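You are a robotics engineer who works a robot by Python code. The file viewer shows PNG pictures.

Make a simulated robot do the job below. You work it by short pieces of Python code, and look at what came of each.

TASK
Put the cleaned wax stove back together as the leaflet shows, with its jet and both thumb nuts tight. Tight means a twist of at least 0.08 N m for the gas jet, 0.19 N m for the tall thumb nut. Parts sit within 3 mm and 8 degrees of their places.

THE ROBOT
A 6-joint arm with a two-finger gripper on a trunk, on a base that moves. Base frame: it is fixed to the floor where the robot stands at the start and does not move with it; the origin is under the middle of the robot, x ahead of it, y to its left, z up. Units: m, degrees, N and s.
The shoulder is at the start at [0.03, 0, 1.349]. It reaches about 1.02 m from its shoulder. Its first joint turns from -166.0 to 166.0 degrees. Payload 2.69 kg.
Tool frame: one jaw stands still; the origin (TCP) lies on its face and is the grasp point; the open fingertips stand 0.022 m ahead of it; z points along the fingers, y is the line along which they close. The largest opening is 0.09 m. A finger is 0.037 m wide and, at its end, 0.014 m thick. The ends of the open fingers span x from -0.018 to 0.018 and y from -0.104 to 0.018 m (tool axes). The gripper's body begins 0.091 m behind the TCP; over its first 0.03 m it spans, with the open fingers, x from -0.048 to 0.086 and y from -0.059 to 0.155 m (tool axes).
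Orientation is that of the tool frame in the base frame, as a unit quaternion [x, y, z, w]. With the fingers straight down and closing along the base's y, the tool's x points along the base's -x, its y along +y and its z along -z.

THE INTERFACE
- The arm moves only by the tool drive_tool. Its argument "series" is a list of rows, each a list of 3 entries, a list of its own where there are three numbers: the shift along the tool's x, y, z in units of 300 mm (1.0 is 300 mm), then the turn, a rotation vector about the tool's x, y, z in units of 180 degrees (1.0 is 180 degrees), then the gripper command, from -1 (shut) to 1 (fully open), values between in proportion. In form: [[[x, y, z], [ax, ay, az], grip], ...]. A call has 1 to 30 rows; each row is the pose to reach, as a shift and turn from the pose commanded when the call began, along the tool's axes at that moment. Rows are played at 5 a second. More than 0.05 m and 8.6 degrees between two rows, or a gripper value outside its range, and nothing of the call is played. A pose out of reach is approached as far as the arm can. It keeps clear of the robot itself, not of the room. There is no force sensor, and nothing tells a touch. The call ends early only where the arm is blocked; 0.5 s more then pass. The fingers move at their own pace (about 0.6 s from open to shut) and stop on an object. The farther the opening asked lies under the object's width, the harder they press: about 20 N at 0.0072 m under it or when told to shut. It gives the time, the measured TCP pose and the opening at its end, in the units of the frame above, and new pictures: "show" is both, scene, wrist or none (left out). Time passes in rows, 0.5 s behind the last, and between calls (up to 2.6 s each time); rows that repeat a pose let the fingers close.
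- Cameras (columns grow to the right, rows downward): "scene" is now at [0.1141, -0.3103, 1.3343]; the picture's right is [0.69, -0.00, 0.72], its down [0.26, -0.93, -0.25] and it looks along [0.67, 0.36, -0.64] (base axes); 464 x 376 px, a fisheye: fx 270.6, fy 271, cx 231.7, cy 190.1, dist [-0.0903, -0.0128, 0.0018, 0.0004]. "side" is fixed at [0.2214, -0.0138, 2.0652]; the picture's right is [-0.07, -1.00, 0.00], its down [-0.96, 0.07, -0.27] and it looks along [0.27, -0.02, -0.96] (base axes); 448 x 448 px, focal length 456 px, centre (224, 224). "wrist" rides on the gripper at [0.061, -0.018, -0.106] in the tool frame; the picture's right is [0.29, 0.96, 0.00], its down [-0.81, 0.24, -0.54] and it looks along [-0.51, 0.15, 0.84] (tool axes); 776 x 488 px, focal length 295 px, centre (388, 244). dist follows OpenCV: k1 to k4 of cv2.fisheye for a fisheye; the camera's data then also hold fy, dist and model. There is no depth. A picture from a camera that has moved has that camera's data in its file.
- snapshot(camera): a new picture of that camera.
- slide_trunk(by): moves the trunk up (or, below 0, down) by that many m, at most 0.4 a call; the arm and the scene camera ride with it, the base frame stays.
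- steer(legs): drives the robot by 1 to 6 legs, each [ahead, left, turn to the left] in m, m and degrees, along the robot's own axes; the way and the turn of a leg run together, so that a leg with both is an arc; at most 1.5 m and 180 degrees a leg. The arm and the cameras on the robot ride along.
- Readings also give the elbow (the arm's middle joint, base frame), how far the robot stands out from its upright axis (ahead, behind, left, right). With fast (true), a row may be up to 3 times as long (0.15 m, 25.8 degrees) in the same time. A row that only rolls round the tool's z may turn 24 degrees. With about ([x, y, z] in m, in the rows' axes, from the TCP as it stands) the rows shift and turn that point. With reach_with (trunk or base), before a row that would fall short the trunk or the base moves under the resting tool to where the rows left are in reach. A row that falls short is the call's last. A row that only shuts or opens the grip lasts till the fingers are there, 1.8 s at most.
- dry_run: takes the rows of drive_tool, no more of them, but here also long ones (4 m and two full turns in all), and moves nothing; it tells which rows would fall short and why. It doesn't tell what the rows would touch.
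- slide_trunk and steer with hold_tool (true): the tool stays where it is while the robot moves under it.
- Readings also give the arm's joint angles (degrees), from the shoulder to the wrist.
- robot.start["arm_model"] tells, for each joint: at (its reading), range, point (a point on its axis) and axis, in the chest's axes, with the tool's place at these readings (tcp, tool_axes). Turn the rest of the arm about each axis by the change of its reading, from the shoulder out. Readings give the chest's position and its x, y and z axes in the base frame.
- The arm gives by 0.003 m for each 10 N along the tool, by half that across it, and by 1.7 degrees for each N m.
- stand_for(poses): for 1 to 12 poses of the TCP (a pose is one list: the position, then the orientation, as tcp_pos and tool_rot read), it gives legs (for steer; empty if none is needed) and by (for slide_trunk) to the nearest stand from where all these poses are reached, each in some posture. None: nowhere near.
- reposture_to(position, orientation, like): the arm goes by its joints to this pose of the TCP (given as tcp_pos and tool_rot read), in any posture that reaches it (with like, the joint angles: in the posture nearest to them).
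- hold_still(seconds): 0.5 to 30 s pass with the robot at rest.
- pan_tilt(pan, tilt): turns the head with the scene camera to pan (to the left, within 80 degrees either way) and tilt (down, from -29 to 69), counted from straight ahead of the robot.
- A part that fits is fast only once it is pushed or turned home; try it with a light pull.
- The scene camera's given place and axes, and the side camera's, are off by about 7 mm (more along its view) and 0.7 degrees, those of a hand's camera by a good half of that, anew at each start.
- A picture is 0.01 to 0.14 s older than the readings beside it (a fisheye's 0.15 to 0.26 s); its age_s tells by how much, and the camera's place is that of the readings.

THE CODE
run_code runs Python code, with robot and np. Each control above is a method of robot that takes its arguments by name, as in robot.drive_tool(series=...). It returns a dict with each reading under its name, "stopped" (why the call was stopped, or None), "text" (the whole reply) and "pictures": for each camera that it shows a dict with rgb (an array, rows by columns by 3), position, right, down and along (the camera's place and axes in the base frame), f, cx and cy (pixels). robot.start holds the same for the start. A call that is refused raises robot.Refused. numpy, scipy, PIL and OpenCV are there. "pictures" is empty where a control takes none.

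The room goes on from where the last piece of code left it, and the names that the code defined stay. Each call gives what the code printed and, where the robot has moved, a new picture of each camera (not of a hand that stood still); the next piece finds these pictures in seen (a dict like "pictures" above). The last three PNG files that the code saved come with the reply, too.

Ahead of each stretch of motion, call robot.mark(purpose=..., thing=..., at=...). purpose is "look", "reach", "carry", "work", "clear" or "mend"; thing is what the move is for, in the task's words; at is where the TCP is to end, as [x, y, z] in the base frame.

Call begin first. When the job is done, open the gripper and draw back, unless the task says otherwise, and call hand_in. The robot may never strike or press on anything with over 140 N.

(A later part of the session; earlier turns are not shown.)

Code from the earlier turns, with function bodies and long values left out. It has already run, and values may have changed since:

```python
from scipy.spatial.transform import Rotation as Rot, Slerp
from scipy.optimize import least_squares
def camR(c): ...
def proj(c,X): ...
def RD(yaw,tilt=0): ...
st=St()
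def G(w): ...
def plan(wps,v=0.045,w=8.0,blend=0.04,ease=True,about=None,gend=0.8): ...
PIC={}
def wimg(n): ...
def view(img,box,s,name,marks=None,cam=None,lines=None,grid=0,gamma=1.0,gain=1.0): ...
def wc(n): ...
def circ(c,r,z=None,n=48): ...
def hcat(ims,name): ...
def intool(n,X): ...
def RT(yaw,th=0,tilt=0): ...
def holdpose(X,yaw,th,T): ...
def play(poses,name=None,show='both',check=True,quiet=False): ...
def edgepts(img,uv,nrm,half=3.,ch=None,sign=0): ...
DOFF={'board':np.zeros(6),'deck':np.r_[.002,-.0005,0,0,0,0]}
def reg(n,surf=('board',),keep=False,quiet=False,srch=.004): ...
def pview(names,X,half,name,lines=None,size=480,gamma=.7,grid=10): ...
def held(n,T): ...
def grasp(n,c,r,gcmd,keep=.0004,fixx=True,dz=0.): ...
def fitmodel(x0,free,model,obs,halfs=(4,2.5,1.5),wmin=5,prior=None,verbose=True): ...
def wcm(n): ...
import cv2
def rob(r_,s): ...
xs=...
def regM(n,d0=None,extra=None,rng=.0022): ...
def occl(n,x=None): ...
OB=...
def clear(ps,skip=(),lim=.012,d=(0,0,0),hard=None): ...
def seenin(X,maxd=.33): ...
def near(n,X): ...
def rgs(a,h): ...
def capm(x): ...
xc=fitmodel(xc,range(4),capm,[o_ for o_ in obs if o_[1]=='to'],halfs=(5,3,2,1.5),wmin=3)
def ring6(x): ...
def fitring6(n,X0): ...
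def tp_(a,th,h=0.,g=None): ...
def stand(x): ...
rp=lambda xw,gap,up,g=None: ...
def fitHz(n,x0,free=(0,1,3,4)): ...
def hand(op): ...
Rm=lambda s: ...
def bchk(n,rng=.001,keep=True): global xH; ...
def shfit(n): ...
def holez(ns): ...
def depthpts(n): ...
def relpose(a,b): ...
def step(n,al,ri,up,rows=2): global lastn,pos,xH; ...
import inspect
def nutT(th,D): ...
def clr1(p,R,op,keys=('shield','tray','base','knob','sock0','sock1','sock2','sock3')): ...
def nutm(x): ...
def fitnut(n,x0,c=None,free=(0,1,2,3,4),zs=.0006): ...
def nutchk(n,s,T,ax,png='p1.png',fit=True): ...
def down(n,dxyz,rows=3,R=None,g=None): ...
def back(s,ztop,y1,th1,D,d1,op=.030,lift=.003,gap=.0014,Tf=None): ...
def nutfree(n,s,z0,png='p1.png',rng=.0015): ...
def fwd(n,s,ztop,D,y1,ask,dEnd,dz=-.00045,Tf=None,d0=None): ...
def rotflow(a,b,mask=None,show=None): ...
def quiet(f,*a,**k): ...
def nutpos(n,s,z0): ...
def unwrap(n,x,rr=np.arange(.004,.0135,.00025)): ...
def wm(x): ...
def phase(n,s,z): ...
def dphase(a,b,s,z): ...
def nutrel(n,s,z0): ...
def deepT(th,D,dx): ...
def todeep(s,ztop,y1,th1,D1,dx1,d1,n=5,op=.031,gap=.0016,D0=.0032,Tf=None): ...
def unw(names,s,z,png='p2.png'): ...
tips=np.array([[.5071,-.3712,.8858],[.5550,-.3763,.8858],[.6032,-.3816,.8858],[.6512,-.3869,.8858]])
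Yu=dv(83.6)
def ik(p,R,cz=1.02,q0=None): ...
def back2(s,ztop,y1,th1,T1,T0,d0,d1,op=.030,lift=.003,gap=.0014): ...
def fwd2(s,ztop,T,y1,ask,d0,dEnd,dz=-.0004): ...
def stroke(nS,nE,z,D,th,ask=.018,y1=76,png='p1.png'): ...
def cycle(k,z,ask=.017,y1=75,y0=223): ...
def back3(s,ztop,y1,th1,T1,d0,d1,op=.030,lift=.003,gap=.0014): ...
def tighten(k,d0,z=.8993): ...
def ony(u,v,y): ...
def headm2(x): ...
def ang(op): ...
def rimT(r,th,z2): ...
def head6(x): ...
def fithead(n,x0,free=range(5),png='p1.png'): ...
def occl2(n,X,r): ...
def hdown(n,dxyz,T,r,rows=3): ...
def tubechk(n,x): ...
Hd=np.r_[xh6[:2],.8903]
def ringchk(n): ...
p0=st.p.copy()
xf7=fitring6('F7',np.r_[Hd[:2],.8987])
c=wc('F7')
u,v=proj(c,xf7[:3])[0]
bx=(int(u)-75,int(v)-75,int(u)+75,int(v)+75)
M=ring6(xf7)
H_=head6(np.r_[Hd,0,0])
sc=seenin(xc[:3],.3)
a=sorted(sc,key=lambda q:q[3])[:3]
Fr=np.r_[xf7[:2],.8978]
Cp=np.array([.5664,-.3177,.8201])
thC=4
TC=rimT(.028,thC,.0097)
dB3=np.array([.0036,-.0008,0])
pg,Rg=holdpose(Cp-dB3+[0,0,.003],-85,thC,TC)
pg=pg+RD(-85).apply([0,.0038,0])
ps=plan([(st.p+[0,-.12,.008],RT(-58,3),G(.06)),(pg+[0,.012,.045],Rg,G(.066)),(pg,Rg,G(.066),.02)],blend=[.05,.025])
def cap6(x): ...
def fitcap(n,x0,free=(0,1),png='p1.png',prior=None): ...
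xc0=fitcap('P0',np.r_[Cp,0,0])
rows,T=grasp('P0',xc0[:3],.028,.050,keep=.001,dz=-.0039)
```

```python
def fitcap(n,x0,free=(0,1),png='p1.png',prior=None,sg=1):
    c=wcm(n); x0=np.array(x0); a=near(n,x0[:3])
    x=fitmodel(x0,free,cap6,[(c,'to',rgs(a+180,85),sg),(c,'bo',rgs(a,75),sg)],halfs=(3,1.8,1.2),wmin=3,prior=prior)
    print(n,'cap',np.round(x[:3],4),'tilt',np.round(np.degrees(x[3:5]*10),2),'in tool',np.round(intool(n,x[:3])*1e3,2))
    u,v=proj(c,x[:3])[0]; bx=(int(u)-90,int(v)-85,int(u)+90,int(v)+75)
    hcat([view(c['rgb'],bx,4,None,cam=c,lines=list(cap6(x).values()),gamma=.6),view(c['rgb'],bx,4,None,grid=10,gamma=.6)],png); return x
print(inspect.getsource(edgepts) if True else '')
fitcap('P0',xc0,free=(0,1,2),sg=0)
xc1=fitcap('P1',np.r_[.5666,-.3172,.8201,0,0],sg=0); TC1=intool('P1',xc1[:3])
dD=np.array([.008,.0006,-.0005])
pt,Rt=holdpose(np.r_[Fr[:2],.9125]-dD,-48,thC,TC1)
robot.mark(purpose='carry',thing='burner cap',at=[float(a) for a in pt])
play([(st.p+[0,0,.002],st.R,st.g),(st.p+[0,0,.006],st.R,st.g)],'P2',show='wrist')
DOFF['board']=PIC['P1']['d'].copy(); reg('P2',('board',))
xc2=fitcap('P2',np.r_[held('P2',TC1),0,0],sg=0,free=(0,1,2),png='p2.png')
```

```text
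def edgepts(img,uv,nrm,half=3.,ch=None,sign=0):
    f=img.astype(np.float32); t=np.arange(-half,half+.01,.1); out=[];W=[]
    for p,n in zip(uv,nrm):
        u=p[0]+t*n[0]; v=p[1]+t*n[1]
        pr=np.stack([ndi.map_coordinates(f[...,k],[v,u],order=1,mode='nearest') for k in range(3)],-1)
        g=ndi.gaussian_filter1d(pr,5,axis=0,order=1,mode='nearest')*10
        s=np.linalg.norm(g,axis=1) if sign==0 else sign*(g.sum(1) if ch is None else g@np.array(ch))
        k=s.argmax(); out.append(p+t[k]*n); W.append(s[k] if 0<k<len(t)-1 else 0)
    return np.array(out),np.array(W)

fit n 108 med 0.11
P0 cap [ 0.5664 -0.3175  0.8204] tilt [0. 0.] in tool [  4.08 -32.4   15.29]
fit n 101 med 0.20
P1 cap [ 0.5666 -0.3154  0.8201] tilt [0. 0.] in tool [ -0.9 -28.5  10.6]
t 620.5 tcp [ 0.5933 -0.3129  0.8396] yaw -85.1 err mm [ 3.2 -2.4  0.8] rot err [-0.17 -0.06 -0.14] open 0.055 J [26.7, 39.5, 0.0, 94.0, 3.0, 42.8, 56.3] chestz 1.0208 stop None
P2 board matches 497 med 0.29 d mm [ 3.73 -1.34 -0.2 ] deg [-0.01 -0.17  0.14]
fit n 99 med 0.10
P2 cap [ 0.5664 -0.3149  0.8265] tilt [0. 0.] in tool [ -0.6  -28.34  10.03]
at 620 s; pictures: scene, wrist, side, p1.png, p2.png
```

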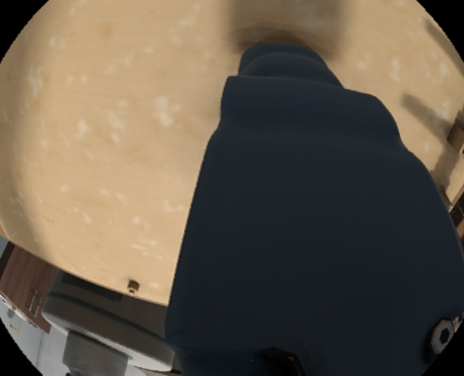

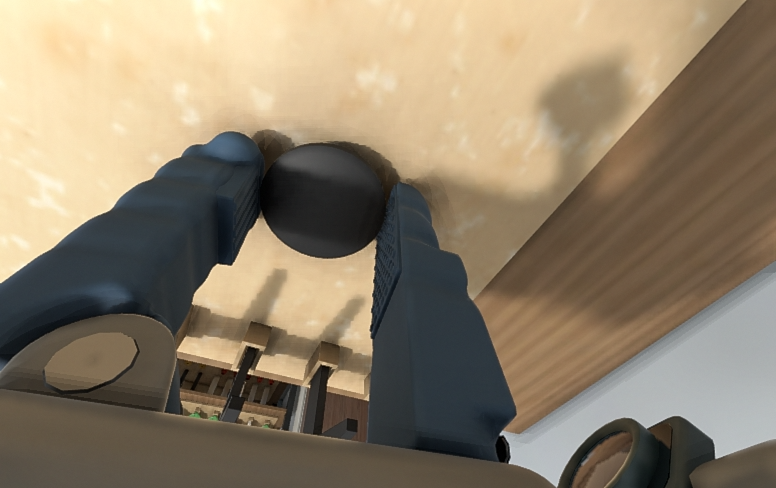

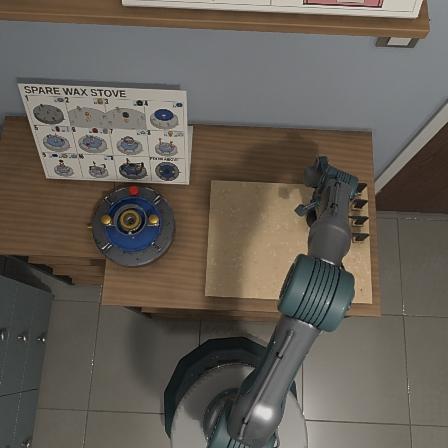

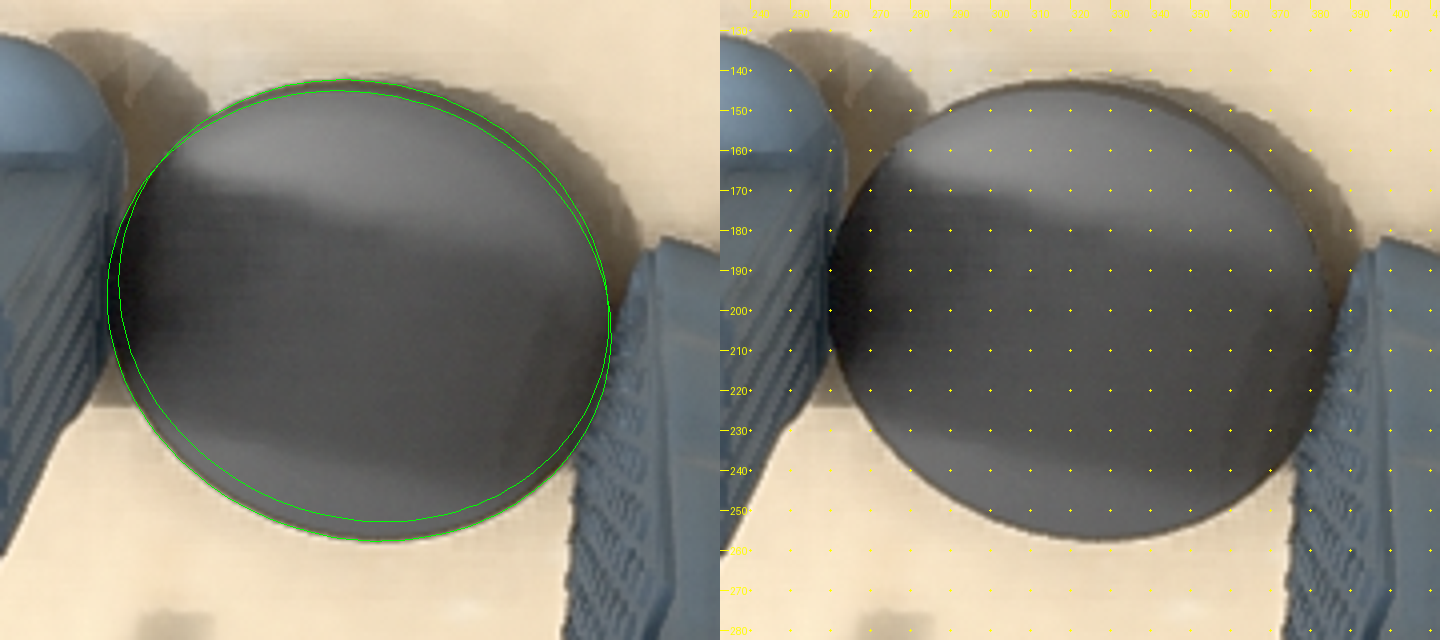

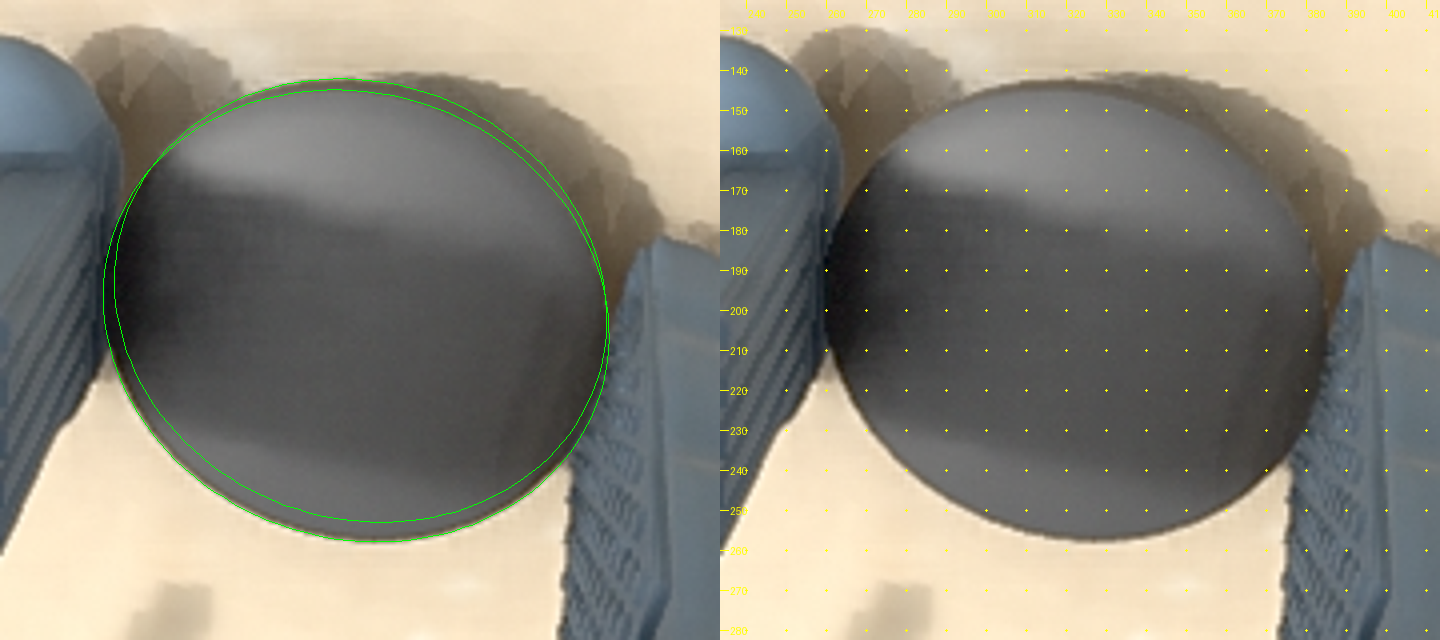

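```python
TC1=np.array([-.0008,-.02845,.0104]); OB.pop('cap',None)
pt,Rt=holdpose(np.r_[Fr[:2],.9125]-dD,-48,thC,TC1)
ps=plan([(st.p+[0,.02,.04],st.R,st.g,.035),(np.array([.598,-.1,.925]),RT(-68,thC),st.g),(np.array([pt[0],.10,.942]),Rt,st.g),(pt+[0,0,.018],Rt,st.g,.04),(pt,Rt,st.g,.012)],blend=[.02,.05,.05,.01])
clear(ps,skip=('sL','sR'),d=dD,hard=.002)
for p,R,g in ps: print(np.round(p+dD+R.apply(TC1),3),end=' ')
play(ps,'P3',show='wrist')
PIC['P3']['d']=PIC['F7']['d'].copy(); DOFF['deck']=PIC['F7']['d'].copy(); regM('P3',extra=occl2('P3',held('P3',TC1),.031),rng=.002); DOFF['deck']=PIC['P3']['d'].copy()
def capchk(n):
    X=held(n,TC1); c=wc(n); x=np.r_[X,0,0]; print('cap from the ring',np.round((X-Fr)*1e3,2))
    u,v=proj(c,X)[0]; bx=(int(u)-80,int(v)-90,int(u)+80,int(v)+70); M=ring6(np.r_[Fr,0,0]); H_=head6(np.r_[Hd,0,0])
    hcat([view(c['rgb'],bx,4.3,None,cam=c,lines=list(cap6(x).values())+[M['to'],H_['to']],gamma=.6),view(c['rgb'],bx,4.3,None,gamma=.6)],'p1.png'); return X-Fr
e=capchk('P3')
```

```text
16 rows; fix-headS 4.0@15, mov-headS 5.6@15, fix-shield 7.2@15, mov-shield 7.8@15
[ 0.571 -0.305  0.842] [ 0.571 -0.281  0.868] [ 0.573 -0.242  0.879] [ 0.575 -0.202  0.889] [ 0.578 -0.162  0.899] [ 0.58  -0.121  0.908] [ 0.581 -0.081  0.915] [ 0.582 -0.04   0.918] [0.583 0.002 0.922] [0.584 0.043 0.926] [0.585 0.083 0.928] [0.585 0.122 0.93 ] [0.585 0.16  0.93 ] [0.585 0.196 0.929] [0.585 0.2   0.918] [0.585 0.2   0.912] t 624.1 tcp [0.6027 0.2185 0.9266] yaw -48.4 err mm [ 5.3 -0.1  1.2] rot err [ 0.03  0.03 -0.41] open 0.055 J [-25.3, 34.0, 0.0, 88.5, 1.4, 53.4, 73.0] chestz 1.0201 stop None
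P3 edges 214 med 0.13 d mm [8.39 3.22 0.69] deg [-0.03  0.2  -0.19]
scores [153, 152, 152, 150]
cap from the ring [ 0.29  2.68 15.97]
at 624 s; pictures: scene, wrist, side, p1.png
```

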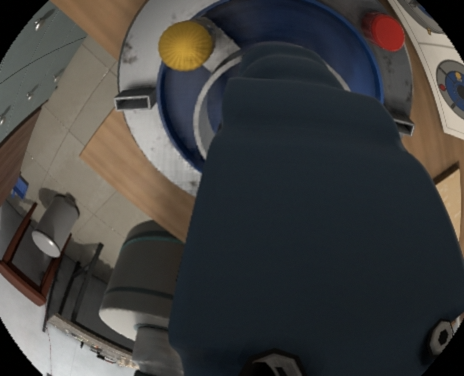

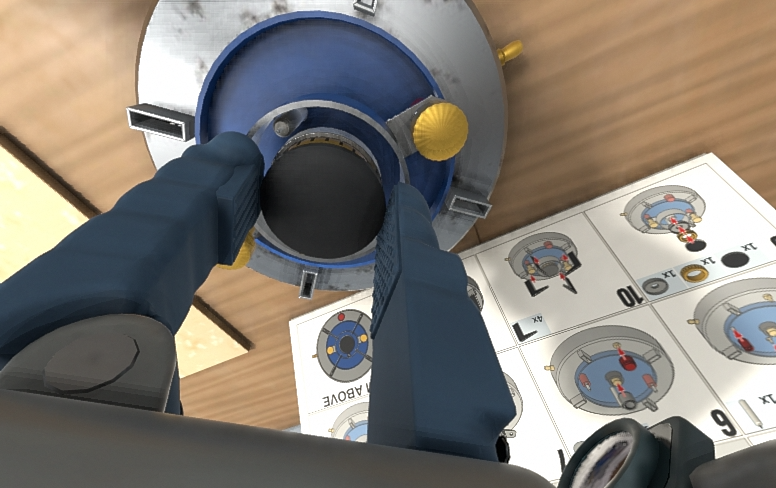

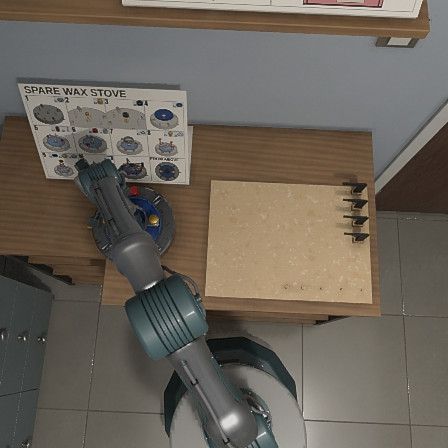

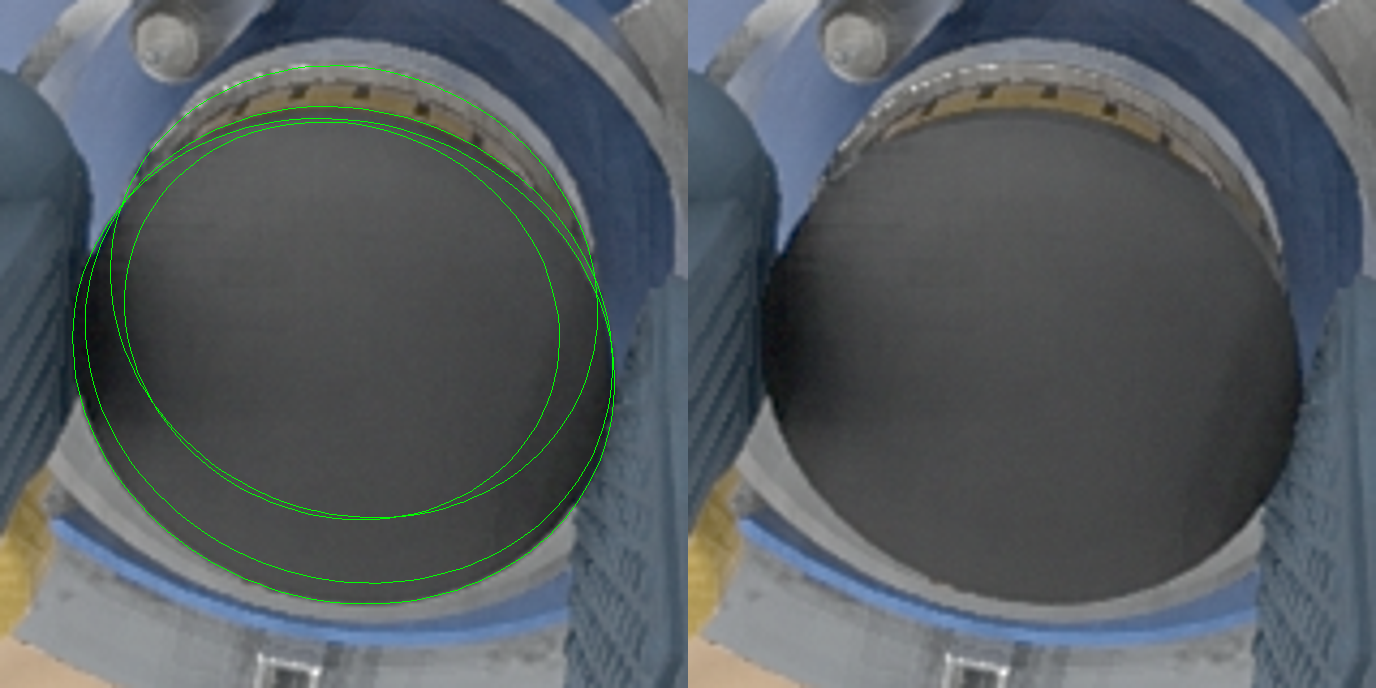

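```python
hdown('P4',(-.2,-1.2,-3.8),TC1,.028)
e=capchk('P4')
```

```text
t 625.8 tcp [0.6026 0.2147 0.9212] yaw -48.4 err mm [ 5.4 -2.7 -0.4] rot err [ 0.03  0.03 -0.41] open 0.055 J [-25.0, 34.1, 0.0, 89.3, 1.4, 52.5, 72.7] chestz 1.0201 stop None
P4 edges 196 med 0.19 d mm [ 7.85  0.86 -0.57] deg [ 0.    0.17 -0.21]
scores [141, 140, 139, 78]
round end bottom z 0.8992, fixed tip z 0.8990
cap from the ring [-0.46 -0.86 10.89]
at 626 s; pictures: scene, wrist, side, p1.png
```

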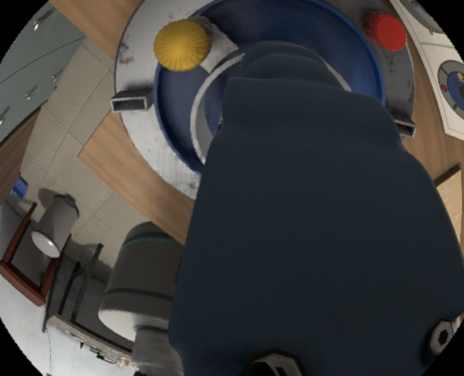

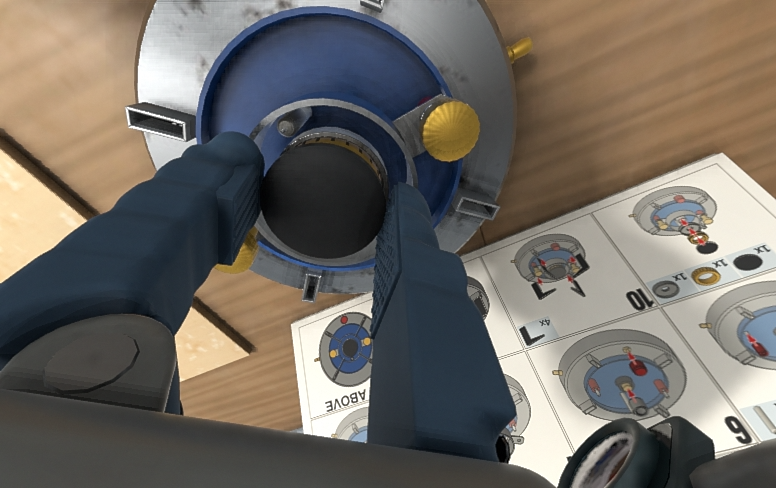

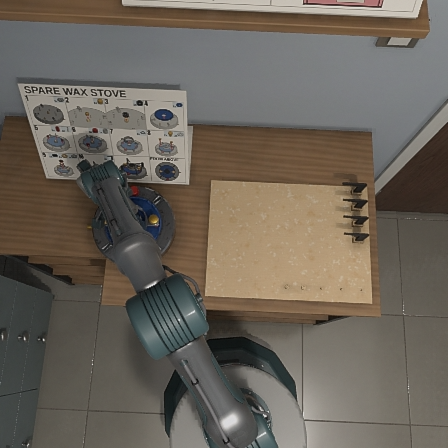

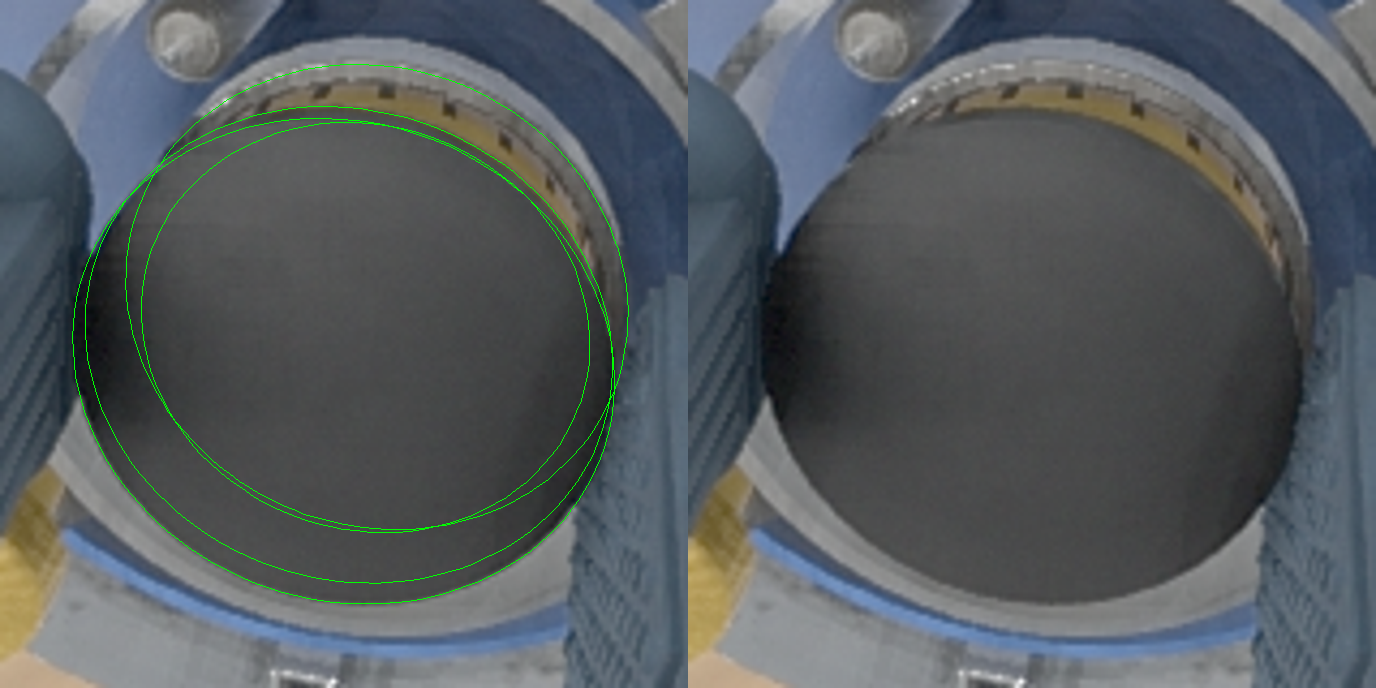

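```python
hdown('P5',(.35,.9,-4.1),TC1,.028,rows=4)
e=capchk('P5')
```

```text
t 626.8 tcp [0.6034 0.2163 0.9178] yaw -48.4 err mm [ 5.8 -2.   0.3] rot err [ 0.03  0.03 -0.41] open 0.055 J [-25.0, 34.5, 0.0, 89.2, 1.4, 52.3, 72.7] chestz 1.0201 stop None
P5 edges 182 med 0.15 d mm [8.51 0.74 0.09] deg [ 0.02  0.17 -0.22]
scores [129, 129, 128, 128]
round end bottom z 0.8957, fixed tip z 0.8956
cap from the ring [ 0.56 -0.08  7.44]
at 627 s; pictures: scene, wrist, side, p1.png
```

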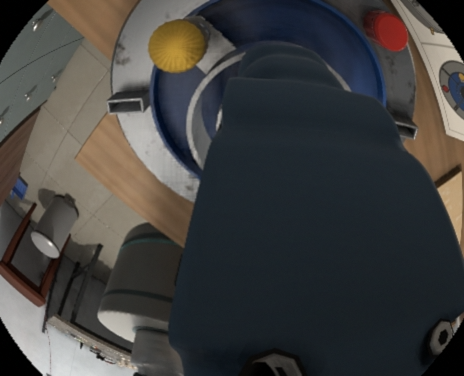

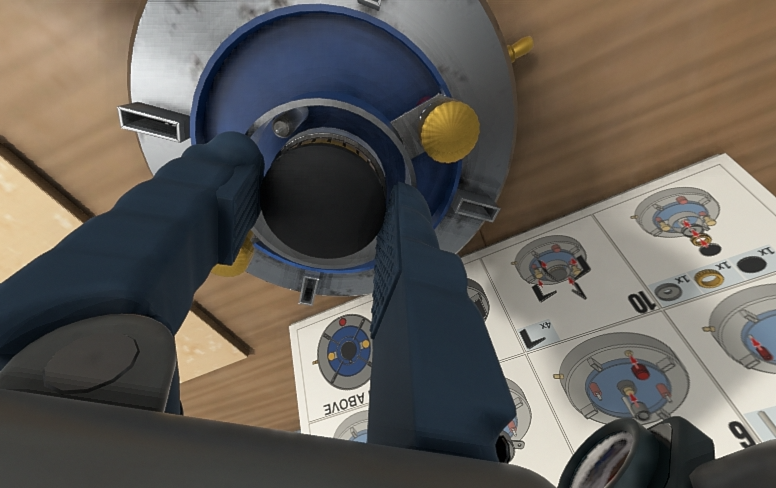

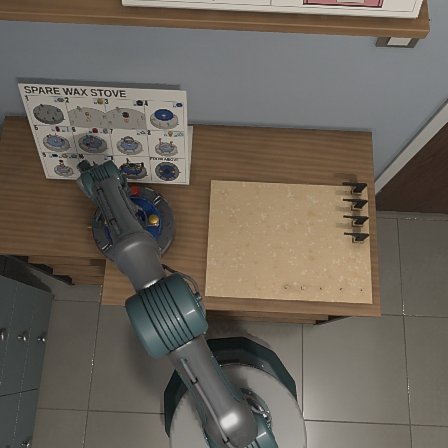

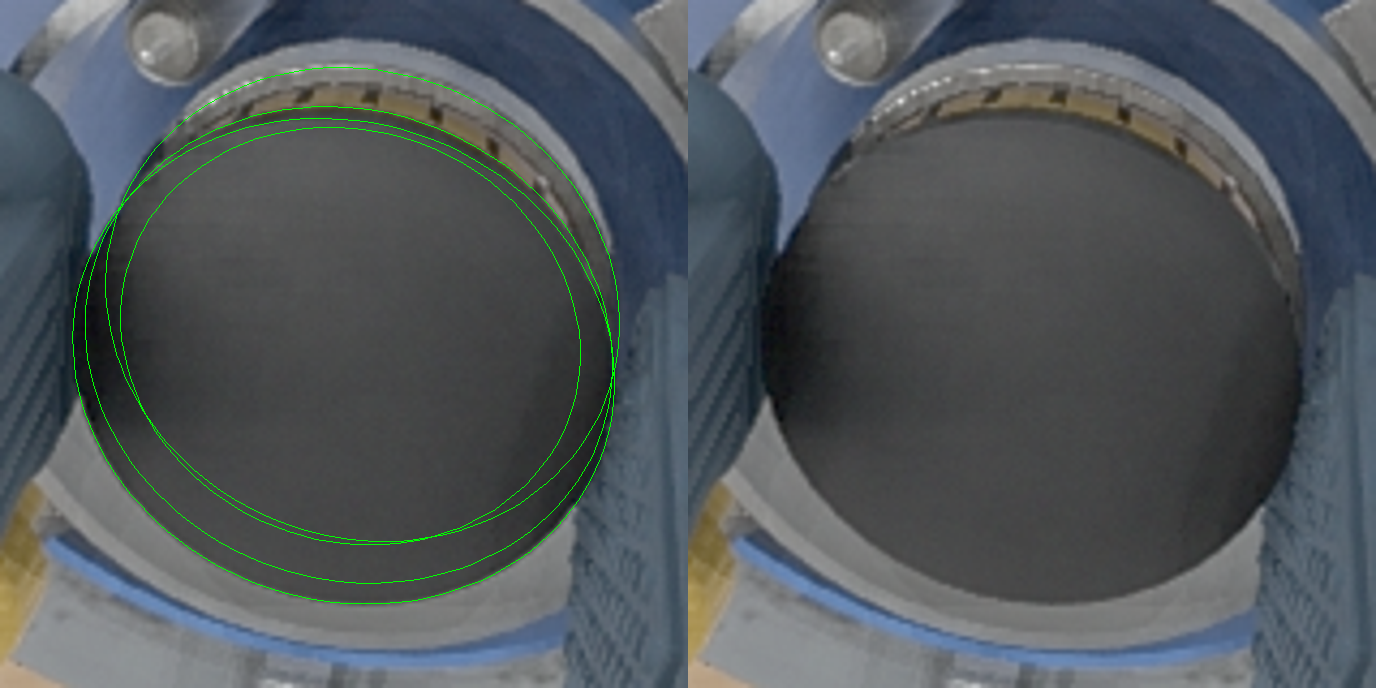

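```python
play([(st.p+[-.0003,0,-.0008],st.R,st.g)],None,show=None,quiet=True)
p0=st.p.copy(); h=RD(-48).apply([0,1,0])
robot.mark(purpose='clear',thing='burner cap',at=[float(a) for a in p0+[0,0,.022]])
play([(p0,st.R,G(.061))]*2+[(p0+h*.0012,st.R,G(.061)),(p0+h*.0015+[0,0,.008],st.R,G(.061)),(p0+h*.0015+[0,0,.022],st.R,G(.061))],'P6',show='wrist')
PIC['P6']['d']=DOFF['deck'].copy(); regM('P6',extra=occl2('P6',np.r_[Fr[:2],.903],.03),rng=.001)
xc6=fitcap('P6',np.r_[Fr[:2],.9029,0,0],free=(0,1,2),sg=0); print(np.round((xc6[:3]-Fr)*1e3,2))
```

```text
t 629.2 tcp [0.6046 0.2183 0.9383] yaw -48.5 err mm [ 6.2 -1.  -0.4] rot err [-0.07  0.07 -0.46] open 0.0607 J [-25.1, 33.4, 0.0, 87.8, 1.3, 54.9, 72.9] chestz 1.0201 stop None
P6 edges 234 med 0.11 d mm [ 8.16  0.56 -1.1 ] deg [ 0.01  0.18 -0.19]
scores [177, 177, 177, 176]
fit n 108 med 0.13
P6 cap [0.585  0.1995 0.9036] tilt [0. 0.] in tool [ -0.83 -31.82  31.85]
[-0.41 -0.52  5.83]
at 629 s; pictures: scene, wrist, side, p1.png
```

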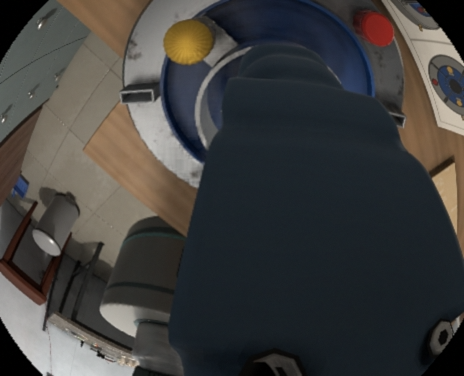

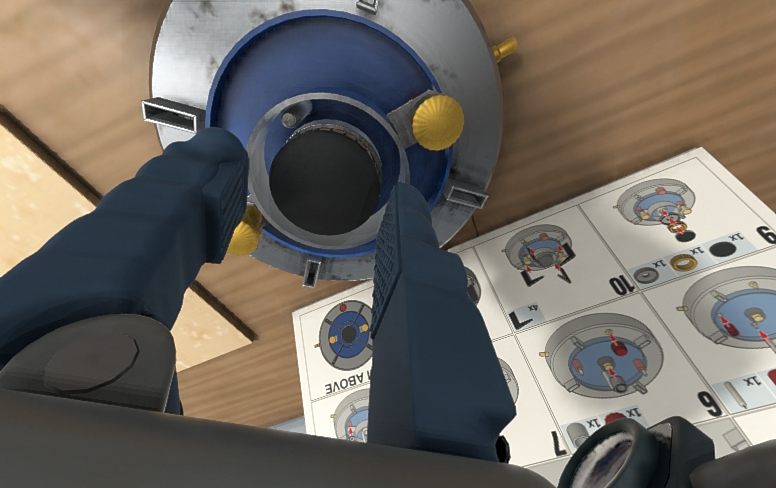

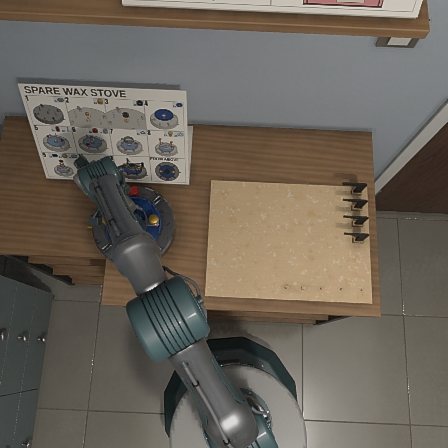

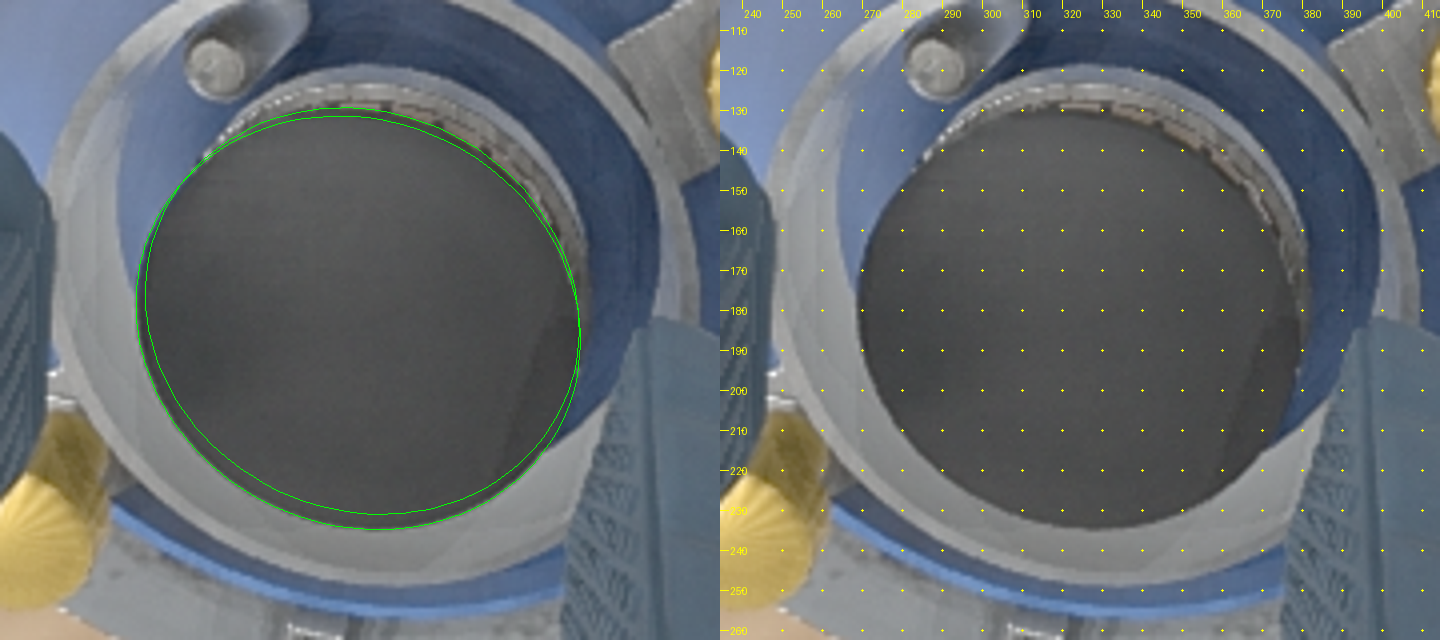

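```python
OB['headS']=('c',Fr,.029,.87,.9037)
SG=dict(L=.066,W=.0225,t=.006,h1=.005,h2=.018,H=.0758,c=.004)
def supP(x,g=None):
    "x: outer top corner (3), arm azimuth/10 rad, tilts; returns the two faces' outlines"
    g=g or SG; R=Rot.from_rotvec([x[4]*10,x[5]*10,0])*Rot.from_rotvec([0,0,x[3]*10])
    pr=np.array([(0,-g['H']),(0,-g['c']),(g['c'],0),(g['L'],0),(g['L'],-g['h1']),(g['W'],-g['h2']),(g['W'],-g['H']),(0,-g['H'])])
    return [np.array(x[:3])+R.apply(np.c_[pr[:,0],np.full(len(pr),s*g['t']/2),pr[:,1]]) for s in (1,-1)]
XS=[np.r_[t-Yu*.066,np.radians(83.6)/10,0,0] for t in tips]
def suplines(xs_,g=None):
    L_=[]
    for x in xs_:
        a,b=supP(x,g); L_+=[a,b]+[np.array([p,q]) for p,q in zip(a,b)]
    return L_
ims=[view(wimg('M0'),(195,275,385,440),4,None,cam=wc('M0'),lines=suplines(XS),gamma=.55),view(wimg('J0'),(620,60,776,320),2.55,None,cam=wc('J0'),lines=suplines(XS[:3]),gamma=.6),view(wimg('L1'),(235,205,365,360),4.2,None,cam=wc('L1'),lines=suplines(XS),gamma=.6)]
hcat(ims,'p1.png'); print(xs)
```

```text
[ 0.5852  0.1999  0.8562  0.0772  0.0746  0.5849  0.2    -0.0055  0.0812  0.1073  0.0045  0.8599]
at 629 s; pictures: p1.png
```

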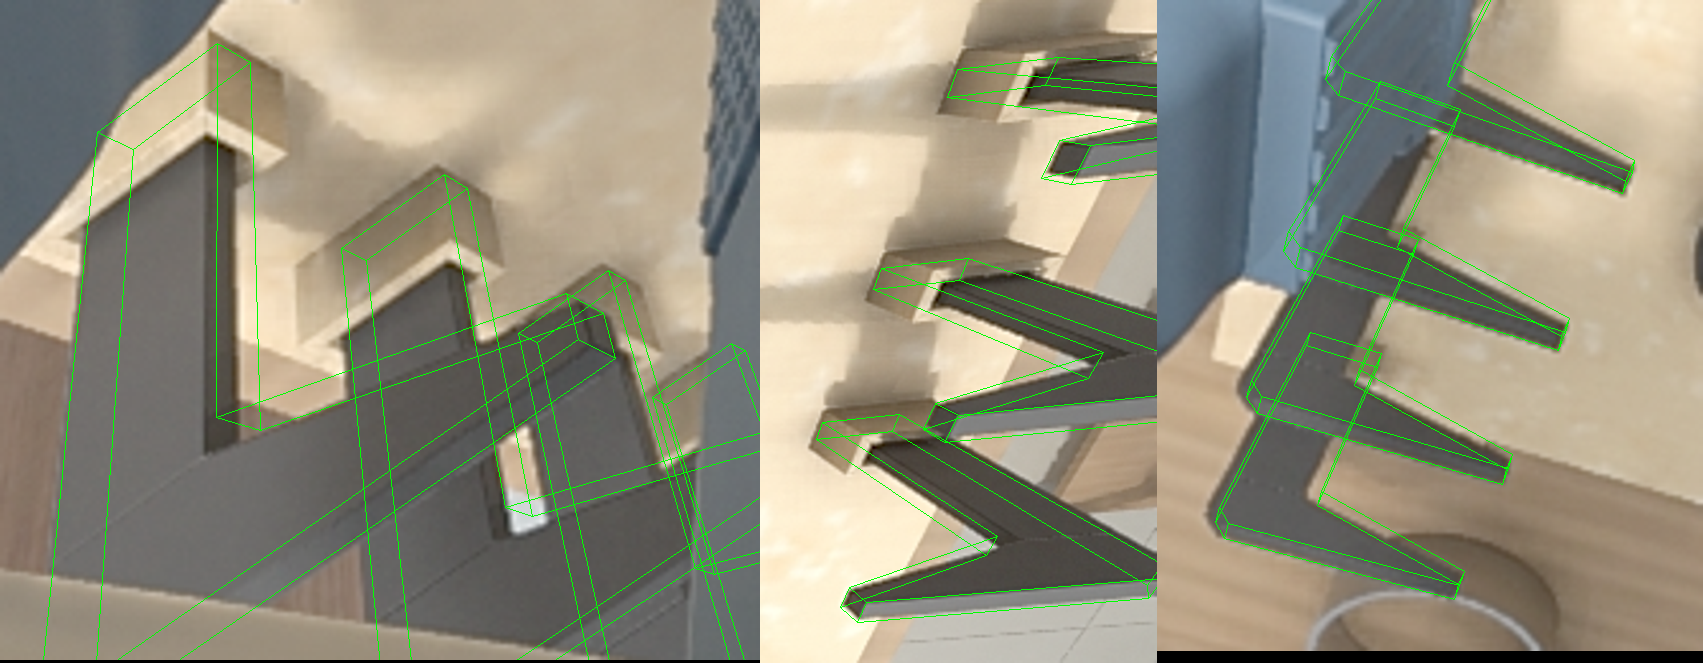

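```python
def supsamp(x,g,step=.002):
    a,b=supP(x,g); n=len(a)-1; P=[];Tn=[]
    cnt=[36,2,30,3,22,28,11]
    for F in (a,b):
        for i in range(n):
            for s in np.linspace(.06,.94,cnt[i]): P.append(F[i]*(1-s)+F[i+1]*s); Tn.append(F[i+1]-F[i])
    for i in range(n):
        for s in (.3,.5,.7): P.append(a[i]*(1-s)+b[i]*s); Tn.append(b[i]-a[i])
    Tn=np.array(Tn); return np.array(P),Tn/np.linalg.norm(Tn,axis=1,keepdims=True)
def supmask(c,xs_,g,S=3):
    m=np.zeros((488*S,776*S),np.uint8)
    for x in xs_:
        a,b=supP(x,g); q=lambda P:np.round((np.clip(proj(c,P),-3000,3000)+.5)*S-.5).astype(np.int32)
        if (((np.vstack([a,b])-c['position'])@camR(c))[:,2]<.01).any(): continue
        cv2.fillPoly(m,[q(a)],255); cv2.fillPoly(m,[q(b)],255)
        for i in range(len(a)-1): cv2.fillPoly(m,[q(np.array([a[i],a[i+1],b[i+1],b[i]]))],255)
    return m
def supedges(c,xs_,g,k,half,zmin,wmin=5,sign=1):
    m=supmask(c,xs_,g); mk=supmask(c,[xs_[k]],g); P,Tn=supsamp(xs_[k],g); uv=proj(c,P); t=proj(c,P+Tn*.0005)-uv; t/=np.linalg.norm(t,axis=1,keepdims=True)+1e-12; n=np.c_[t[:,1],-t[:,0]]
    ok=(uv[:,0]>6)&(uv[:,0]<769)&(uv[:,1]>6)&(uv[:,1]<481)&(P[:,2]>zmin)
    at=lambda M,q,S=3:M[np.clip(((q[:,1]+.5)*S).astype(int),0,M.shape[0]-1),np.clip(((q[:,0]+.5)*S).astype(int),0,M.shape[1]-1)]>0
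    fl=at(mk,uv+n*.9); n[fl]*=-1
    ok&=~at(m,uv+n*.9)&~at(m,uv+n*(half+1))&at(mk,uv-n*.9)&~at(c['fm'],uv,1)
    i=np.where(ok)[0]
    if len(i)==0: return i,np.zeros((0,2)),np.zeros((0,2))
    p,w=edgepts(c['rgb'],uv[i],n[i],half,None,sign); gd=w>wmin; return i[gd],p[gd],n[i][gd]
gk=['L','W','t','h1','h2']; views=[wcm(n) for n in ('L1','J0','M0','M1','P0','P2','J4')]
for half in (7,4,2.5,1.6):
    E=[(c,k,*supedges(c,XS,SG,k,half,.829)) for c in views for k in range(4)]
    def unpack(v):
        g=dict(SG); g.update(zip(gk,v[:5])); return g,[np.r_[v[6+3*k:8+3*k],v[5],v[8+3*k],0,0] for k in range(4)]
    def f(v):
        g,X_=unpack(v); Ps=[supsamp(x,g)[0] for x in X_]
        return rob(np.concatenate([((proj(c,Ps[k][i])-p)*n).sum(1) for c,k,i,p,n in E if len(i)]),.25*half)
    v0=np.r_[[SG[k] for k in gk],XS[0][2],np.concatenate([[x[0],x[1],x[3]] for x in XS])]
    o=least_squares(f,v0,x_scale=.001); SG,XS=unpack(o.x)
    print(half,len(o.fun),'med %.2f'%np.median(abs(o.fun)),{k:round(SG[k]*1e3,1) for k in gk},round(o.x[5],4))
for x in XS: print(np.round(x[:3],4),round(np.degrees(x[3]*10),1))
ims=[view(wimg('M0'),(195,275,385,440),4,None,cam=wc('M0'),lines=suplines(XS),gamma=.55),view(wimg('J0'),(620,60,776,320),2.55,None,cam=wc('J0'),lines=suplines(XS[:3]),gamma=.6),view(wimg('L1'),(235,205,365,360),4.2,None,cam=wc('L1'),lines=suplines(XS),gamma=.6)]
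hcat(ims,'p1.png')
```

```text
7 1023 med 0.22 {'L': np.float64(68.7), 'W': np.float64(21.7), 't': np.float64(5.1), 'h1': np.float64(5.0), 'h2': np.float64(16.1)} 0.8862
4 1089 med 0.19 {'L': np.float64(68.9), 'W': np.float64(21.7), 't': np.float64(5.0), 'h1': np.float64(4.9), 'h2': np.float64(15.8)} 0.8862
2.5 1097 med 0.17 {'L': np.float64(68.9), 'W': np.float64(21.7), 't': np.float64(5.0), 'h1': np.float64(4.9), 'h2': np.float64(15.9)} 0.8862
1.6 1090 med 0.17 {'L': np.float64(68.9), 'W': np.float64(21.7), 't': np.float64(4.9), 'h1': np.float64(4.9), 'h2': np.float64(15.9)} 0.8862
[ 0.5002 -0.4392  0.8862] 83.6
[ 0.548  -0.4447  0.8862] 83.6
[ 0.5958 -0.45    0.8862] 83.5
[ 0.6431 -0.4554  0.8862] 82.7
at 629 s; pictures: p1.png
```

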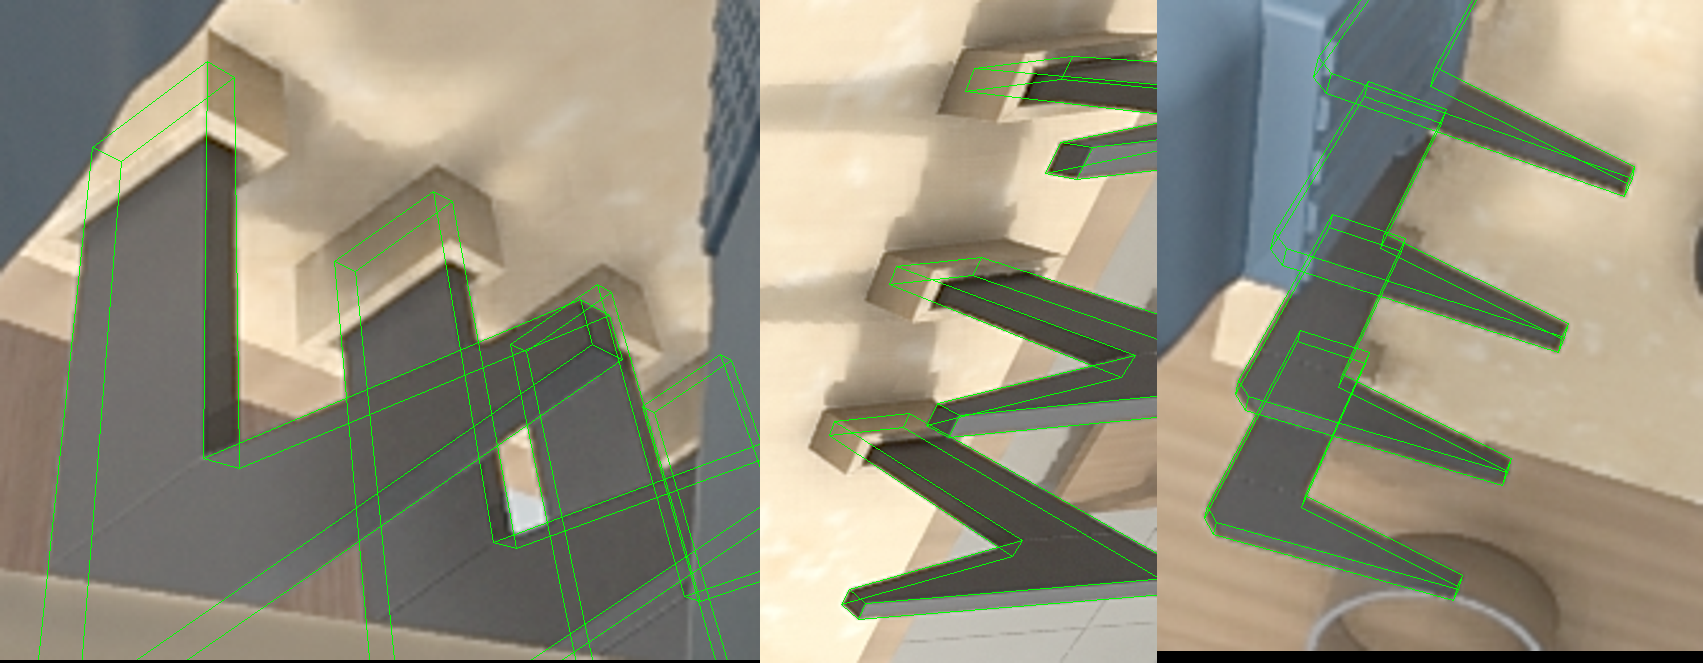

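```python
import inspect
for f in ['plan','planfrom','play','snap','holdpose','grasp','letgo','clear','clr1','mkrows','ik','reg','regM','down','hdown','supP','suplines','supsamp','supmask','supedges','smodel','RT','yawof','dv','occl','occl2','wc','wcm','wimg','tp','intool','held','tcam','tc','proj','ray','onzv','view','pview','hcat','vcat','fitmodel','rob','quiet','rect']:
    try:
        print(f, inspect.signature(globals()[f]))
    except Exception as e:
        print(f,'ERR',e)
print(SG); print(XS); print(list(OB.keys()))
print(st.p,st.R,st.g)
```

```text
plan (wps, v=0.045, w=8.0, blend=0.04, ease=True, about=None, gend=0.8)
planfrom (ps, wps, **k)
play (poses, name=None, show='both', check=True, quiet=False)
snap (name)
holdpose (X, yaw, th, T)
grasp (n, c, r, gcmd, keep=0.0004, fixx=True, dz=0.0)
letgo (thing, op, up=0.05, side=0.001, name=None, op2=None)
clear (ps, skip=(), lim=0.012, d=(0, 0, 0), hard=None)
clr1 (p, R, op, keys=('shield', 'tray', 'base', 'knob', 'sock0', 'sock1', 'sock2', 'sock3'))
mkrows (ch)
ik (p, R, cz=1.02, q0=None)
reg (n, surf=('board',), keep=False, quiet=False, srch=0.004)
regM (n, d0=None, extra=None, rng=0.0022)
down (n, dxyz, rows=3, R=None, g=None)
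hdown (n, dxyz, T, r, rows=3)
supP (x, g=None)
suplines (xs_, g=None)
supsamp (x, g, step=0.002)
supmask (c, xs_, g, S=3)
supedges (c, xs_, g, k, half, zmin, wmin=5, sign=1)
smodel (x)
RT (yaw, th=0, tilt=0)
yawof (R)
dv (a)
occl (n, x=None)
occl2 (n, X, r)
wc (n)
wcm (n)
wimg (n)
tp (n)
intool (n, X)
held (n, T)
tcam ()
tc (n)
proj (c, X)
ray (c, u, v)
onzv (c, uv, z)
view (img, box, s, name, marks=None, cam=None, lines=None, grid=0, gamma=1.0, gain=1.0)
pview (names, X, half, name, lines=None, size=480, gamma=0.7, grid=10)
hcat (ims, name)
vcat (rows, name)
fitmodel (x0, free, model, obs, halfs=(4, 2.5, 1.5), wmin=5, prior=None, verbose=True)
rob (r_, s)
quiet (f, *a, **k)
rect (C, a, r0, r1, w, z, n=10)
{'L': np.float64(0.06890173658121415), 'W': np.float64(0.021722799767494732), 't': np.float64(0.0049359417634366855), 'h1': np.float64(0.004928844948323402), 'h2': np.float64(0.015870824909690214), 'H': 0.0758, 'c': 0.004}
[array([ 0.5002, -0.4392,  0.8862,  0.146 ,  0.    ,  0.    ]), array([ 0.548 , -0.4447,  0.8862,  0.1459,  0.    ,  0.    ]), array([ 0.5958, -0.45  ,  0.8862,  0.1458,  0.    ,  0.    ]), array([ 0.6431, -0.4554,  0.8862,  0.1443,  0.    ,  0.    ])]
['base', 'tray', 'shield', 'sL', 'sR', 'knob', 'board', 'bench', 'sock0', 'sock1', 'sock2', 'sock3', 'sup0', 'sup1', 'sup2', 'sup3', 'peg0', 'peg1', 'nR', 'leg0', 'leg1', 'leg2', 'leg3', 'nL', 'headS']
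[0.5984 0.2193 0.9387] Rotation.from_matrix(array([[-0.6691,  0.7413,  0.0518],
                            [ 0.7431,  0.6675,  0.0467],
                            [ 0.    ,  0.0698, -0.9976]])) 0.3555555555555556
at 629 s; pictures: none, as the robot has not moved
```

```python
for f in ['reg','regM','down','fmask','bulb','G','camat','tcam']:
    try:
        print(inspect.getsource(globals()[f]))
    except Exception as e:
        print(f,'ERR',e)
print(DOFF); print(PIC['P6'].keys(), PIC['P6']['r']['pictures'].keys())
print({k:(type(v), np.shape(v)) for k,v in OB.items()})
print(list(PIC.keys()))
```

```text
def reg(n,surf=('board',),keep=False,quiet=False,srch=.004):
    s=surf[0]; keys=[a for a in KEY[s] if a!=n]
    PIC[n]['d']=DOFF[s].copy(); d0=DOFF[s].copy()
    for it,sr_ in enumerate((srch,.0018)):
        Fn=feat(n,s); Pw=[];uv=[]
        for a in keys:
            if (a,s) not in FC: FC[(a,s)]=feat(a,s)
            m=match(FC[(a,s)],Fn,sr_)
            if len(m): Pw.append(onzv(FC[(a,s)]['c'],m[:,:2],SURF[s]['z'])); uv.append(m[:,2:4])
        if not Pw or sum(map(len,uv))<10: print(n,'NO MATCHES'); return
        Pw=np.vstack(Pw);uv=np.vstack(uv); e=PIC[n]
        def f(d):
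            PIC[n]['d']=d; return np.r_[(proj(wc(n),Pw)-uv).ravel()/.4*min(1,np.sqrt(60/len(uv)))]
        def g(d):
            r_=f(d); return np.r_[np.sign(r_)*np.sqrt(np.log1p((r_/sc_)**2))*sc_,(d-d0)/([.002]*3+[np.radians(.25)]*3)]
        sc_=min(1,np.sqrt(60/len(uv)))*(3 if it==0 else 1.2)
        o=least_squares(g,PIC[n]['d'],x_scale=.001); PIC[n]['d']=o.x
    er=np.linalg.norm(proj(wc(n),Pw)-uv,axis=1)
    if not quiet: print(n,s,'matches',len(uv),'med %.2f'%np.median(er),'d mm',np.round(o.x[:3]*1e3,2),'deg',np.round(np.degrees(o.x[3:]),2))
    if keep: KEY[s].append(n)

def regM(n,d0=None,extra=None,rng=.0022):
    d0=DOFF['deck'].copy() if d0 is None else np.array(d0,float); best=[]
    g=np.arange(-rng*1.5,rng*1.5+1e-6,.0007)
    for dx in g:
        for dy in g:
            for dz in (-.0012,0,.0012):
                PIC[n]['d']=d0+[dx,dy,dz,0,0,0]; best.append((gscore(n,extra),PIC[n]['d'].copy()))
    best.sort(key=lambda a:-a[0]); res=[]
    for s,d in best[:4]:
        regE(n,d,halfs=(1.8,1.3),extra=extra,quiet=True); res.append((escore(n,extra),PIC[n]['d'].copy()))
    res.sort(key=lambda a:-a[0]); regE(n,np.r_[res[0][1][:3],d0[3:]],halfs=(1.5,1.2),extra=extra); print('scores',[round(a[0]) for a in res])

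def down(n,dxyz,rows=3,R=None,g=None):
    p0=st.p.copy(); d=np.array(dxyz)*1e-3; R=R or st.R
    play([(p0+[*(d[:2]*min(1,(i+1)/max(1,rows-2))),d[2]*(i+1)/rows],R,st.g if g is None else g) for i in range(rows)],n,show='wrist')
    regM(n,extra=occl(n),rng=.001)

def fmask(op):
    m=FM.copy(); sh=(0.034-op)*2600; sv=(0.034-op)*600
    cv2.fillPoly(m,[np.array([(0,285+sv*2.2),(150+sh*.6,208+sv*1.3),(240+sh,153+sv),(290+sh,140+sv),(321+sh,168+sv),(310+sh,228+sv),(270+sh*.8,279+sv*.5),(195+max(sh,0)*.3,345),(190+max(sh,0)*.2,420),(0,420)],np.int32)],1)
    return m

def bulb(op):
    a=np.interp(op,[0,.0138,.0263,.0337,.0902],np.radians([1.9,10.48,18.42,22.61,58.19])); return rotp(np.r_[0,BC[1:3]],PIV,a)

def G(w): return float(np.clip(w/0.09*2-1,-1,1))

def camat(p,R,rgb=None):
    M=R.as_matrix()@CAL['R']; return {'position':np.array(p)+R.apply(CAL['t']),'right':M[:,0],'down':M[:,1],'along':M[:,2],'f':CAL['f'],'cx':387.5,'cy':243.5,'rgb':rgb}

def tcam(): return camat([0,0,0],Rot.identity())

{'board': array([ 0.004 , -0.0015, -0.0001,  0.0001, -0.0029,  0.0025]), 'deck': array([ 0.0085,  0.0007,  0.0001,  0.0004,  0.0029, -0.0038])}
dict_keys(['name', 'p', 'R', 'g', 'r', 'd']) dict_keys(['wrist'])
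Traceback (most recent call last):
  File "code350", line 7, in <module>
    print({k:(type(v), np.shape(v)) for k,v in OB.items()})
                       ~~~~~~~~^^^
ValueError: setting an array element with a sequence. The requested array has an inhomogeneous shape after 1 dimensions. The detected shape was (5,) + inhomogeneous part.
at 629 s; pictures: none, as the robot has not moved
```

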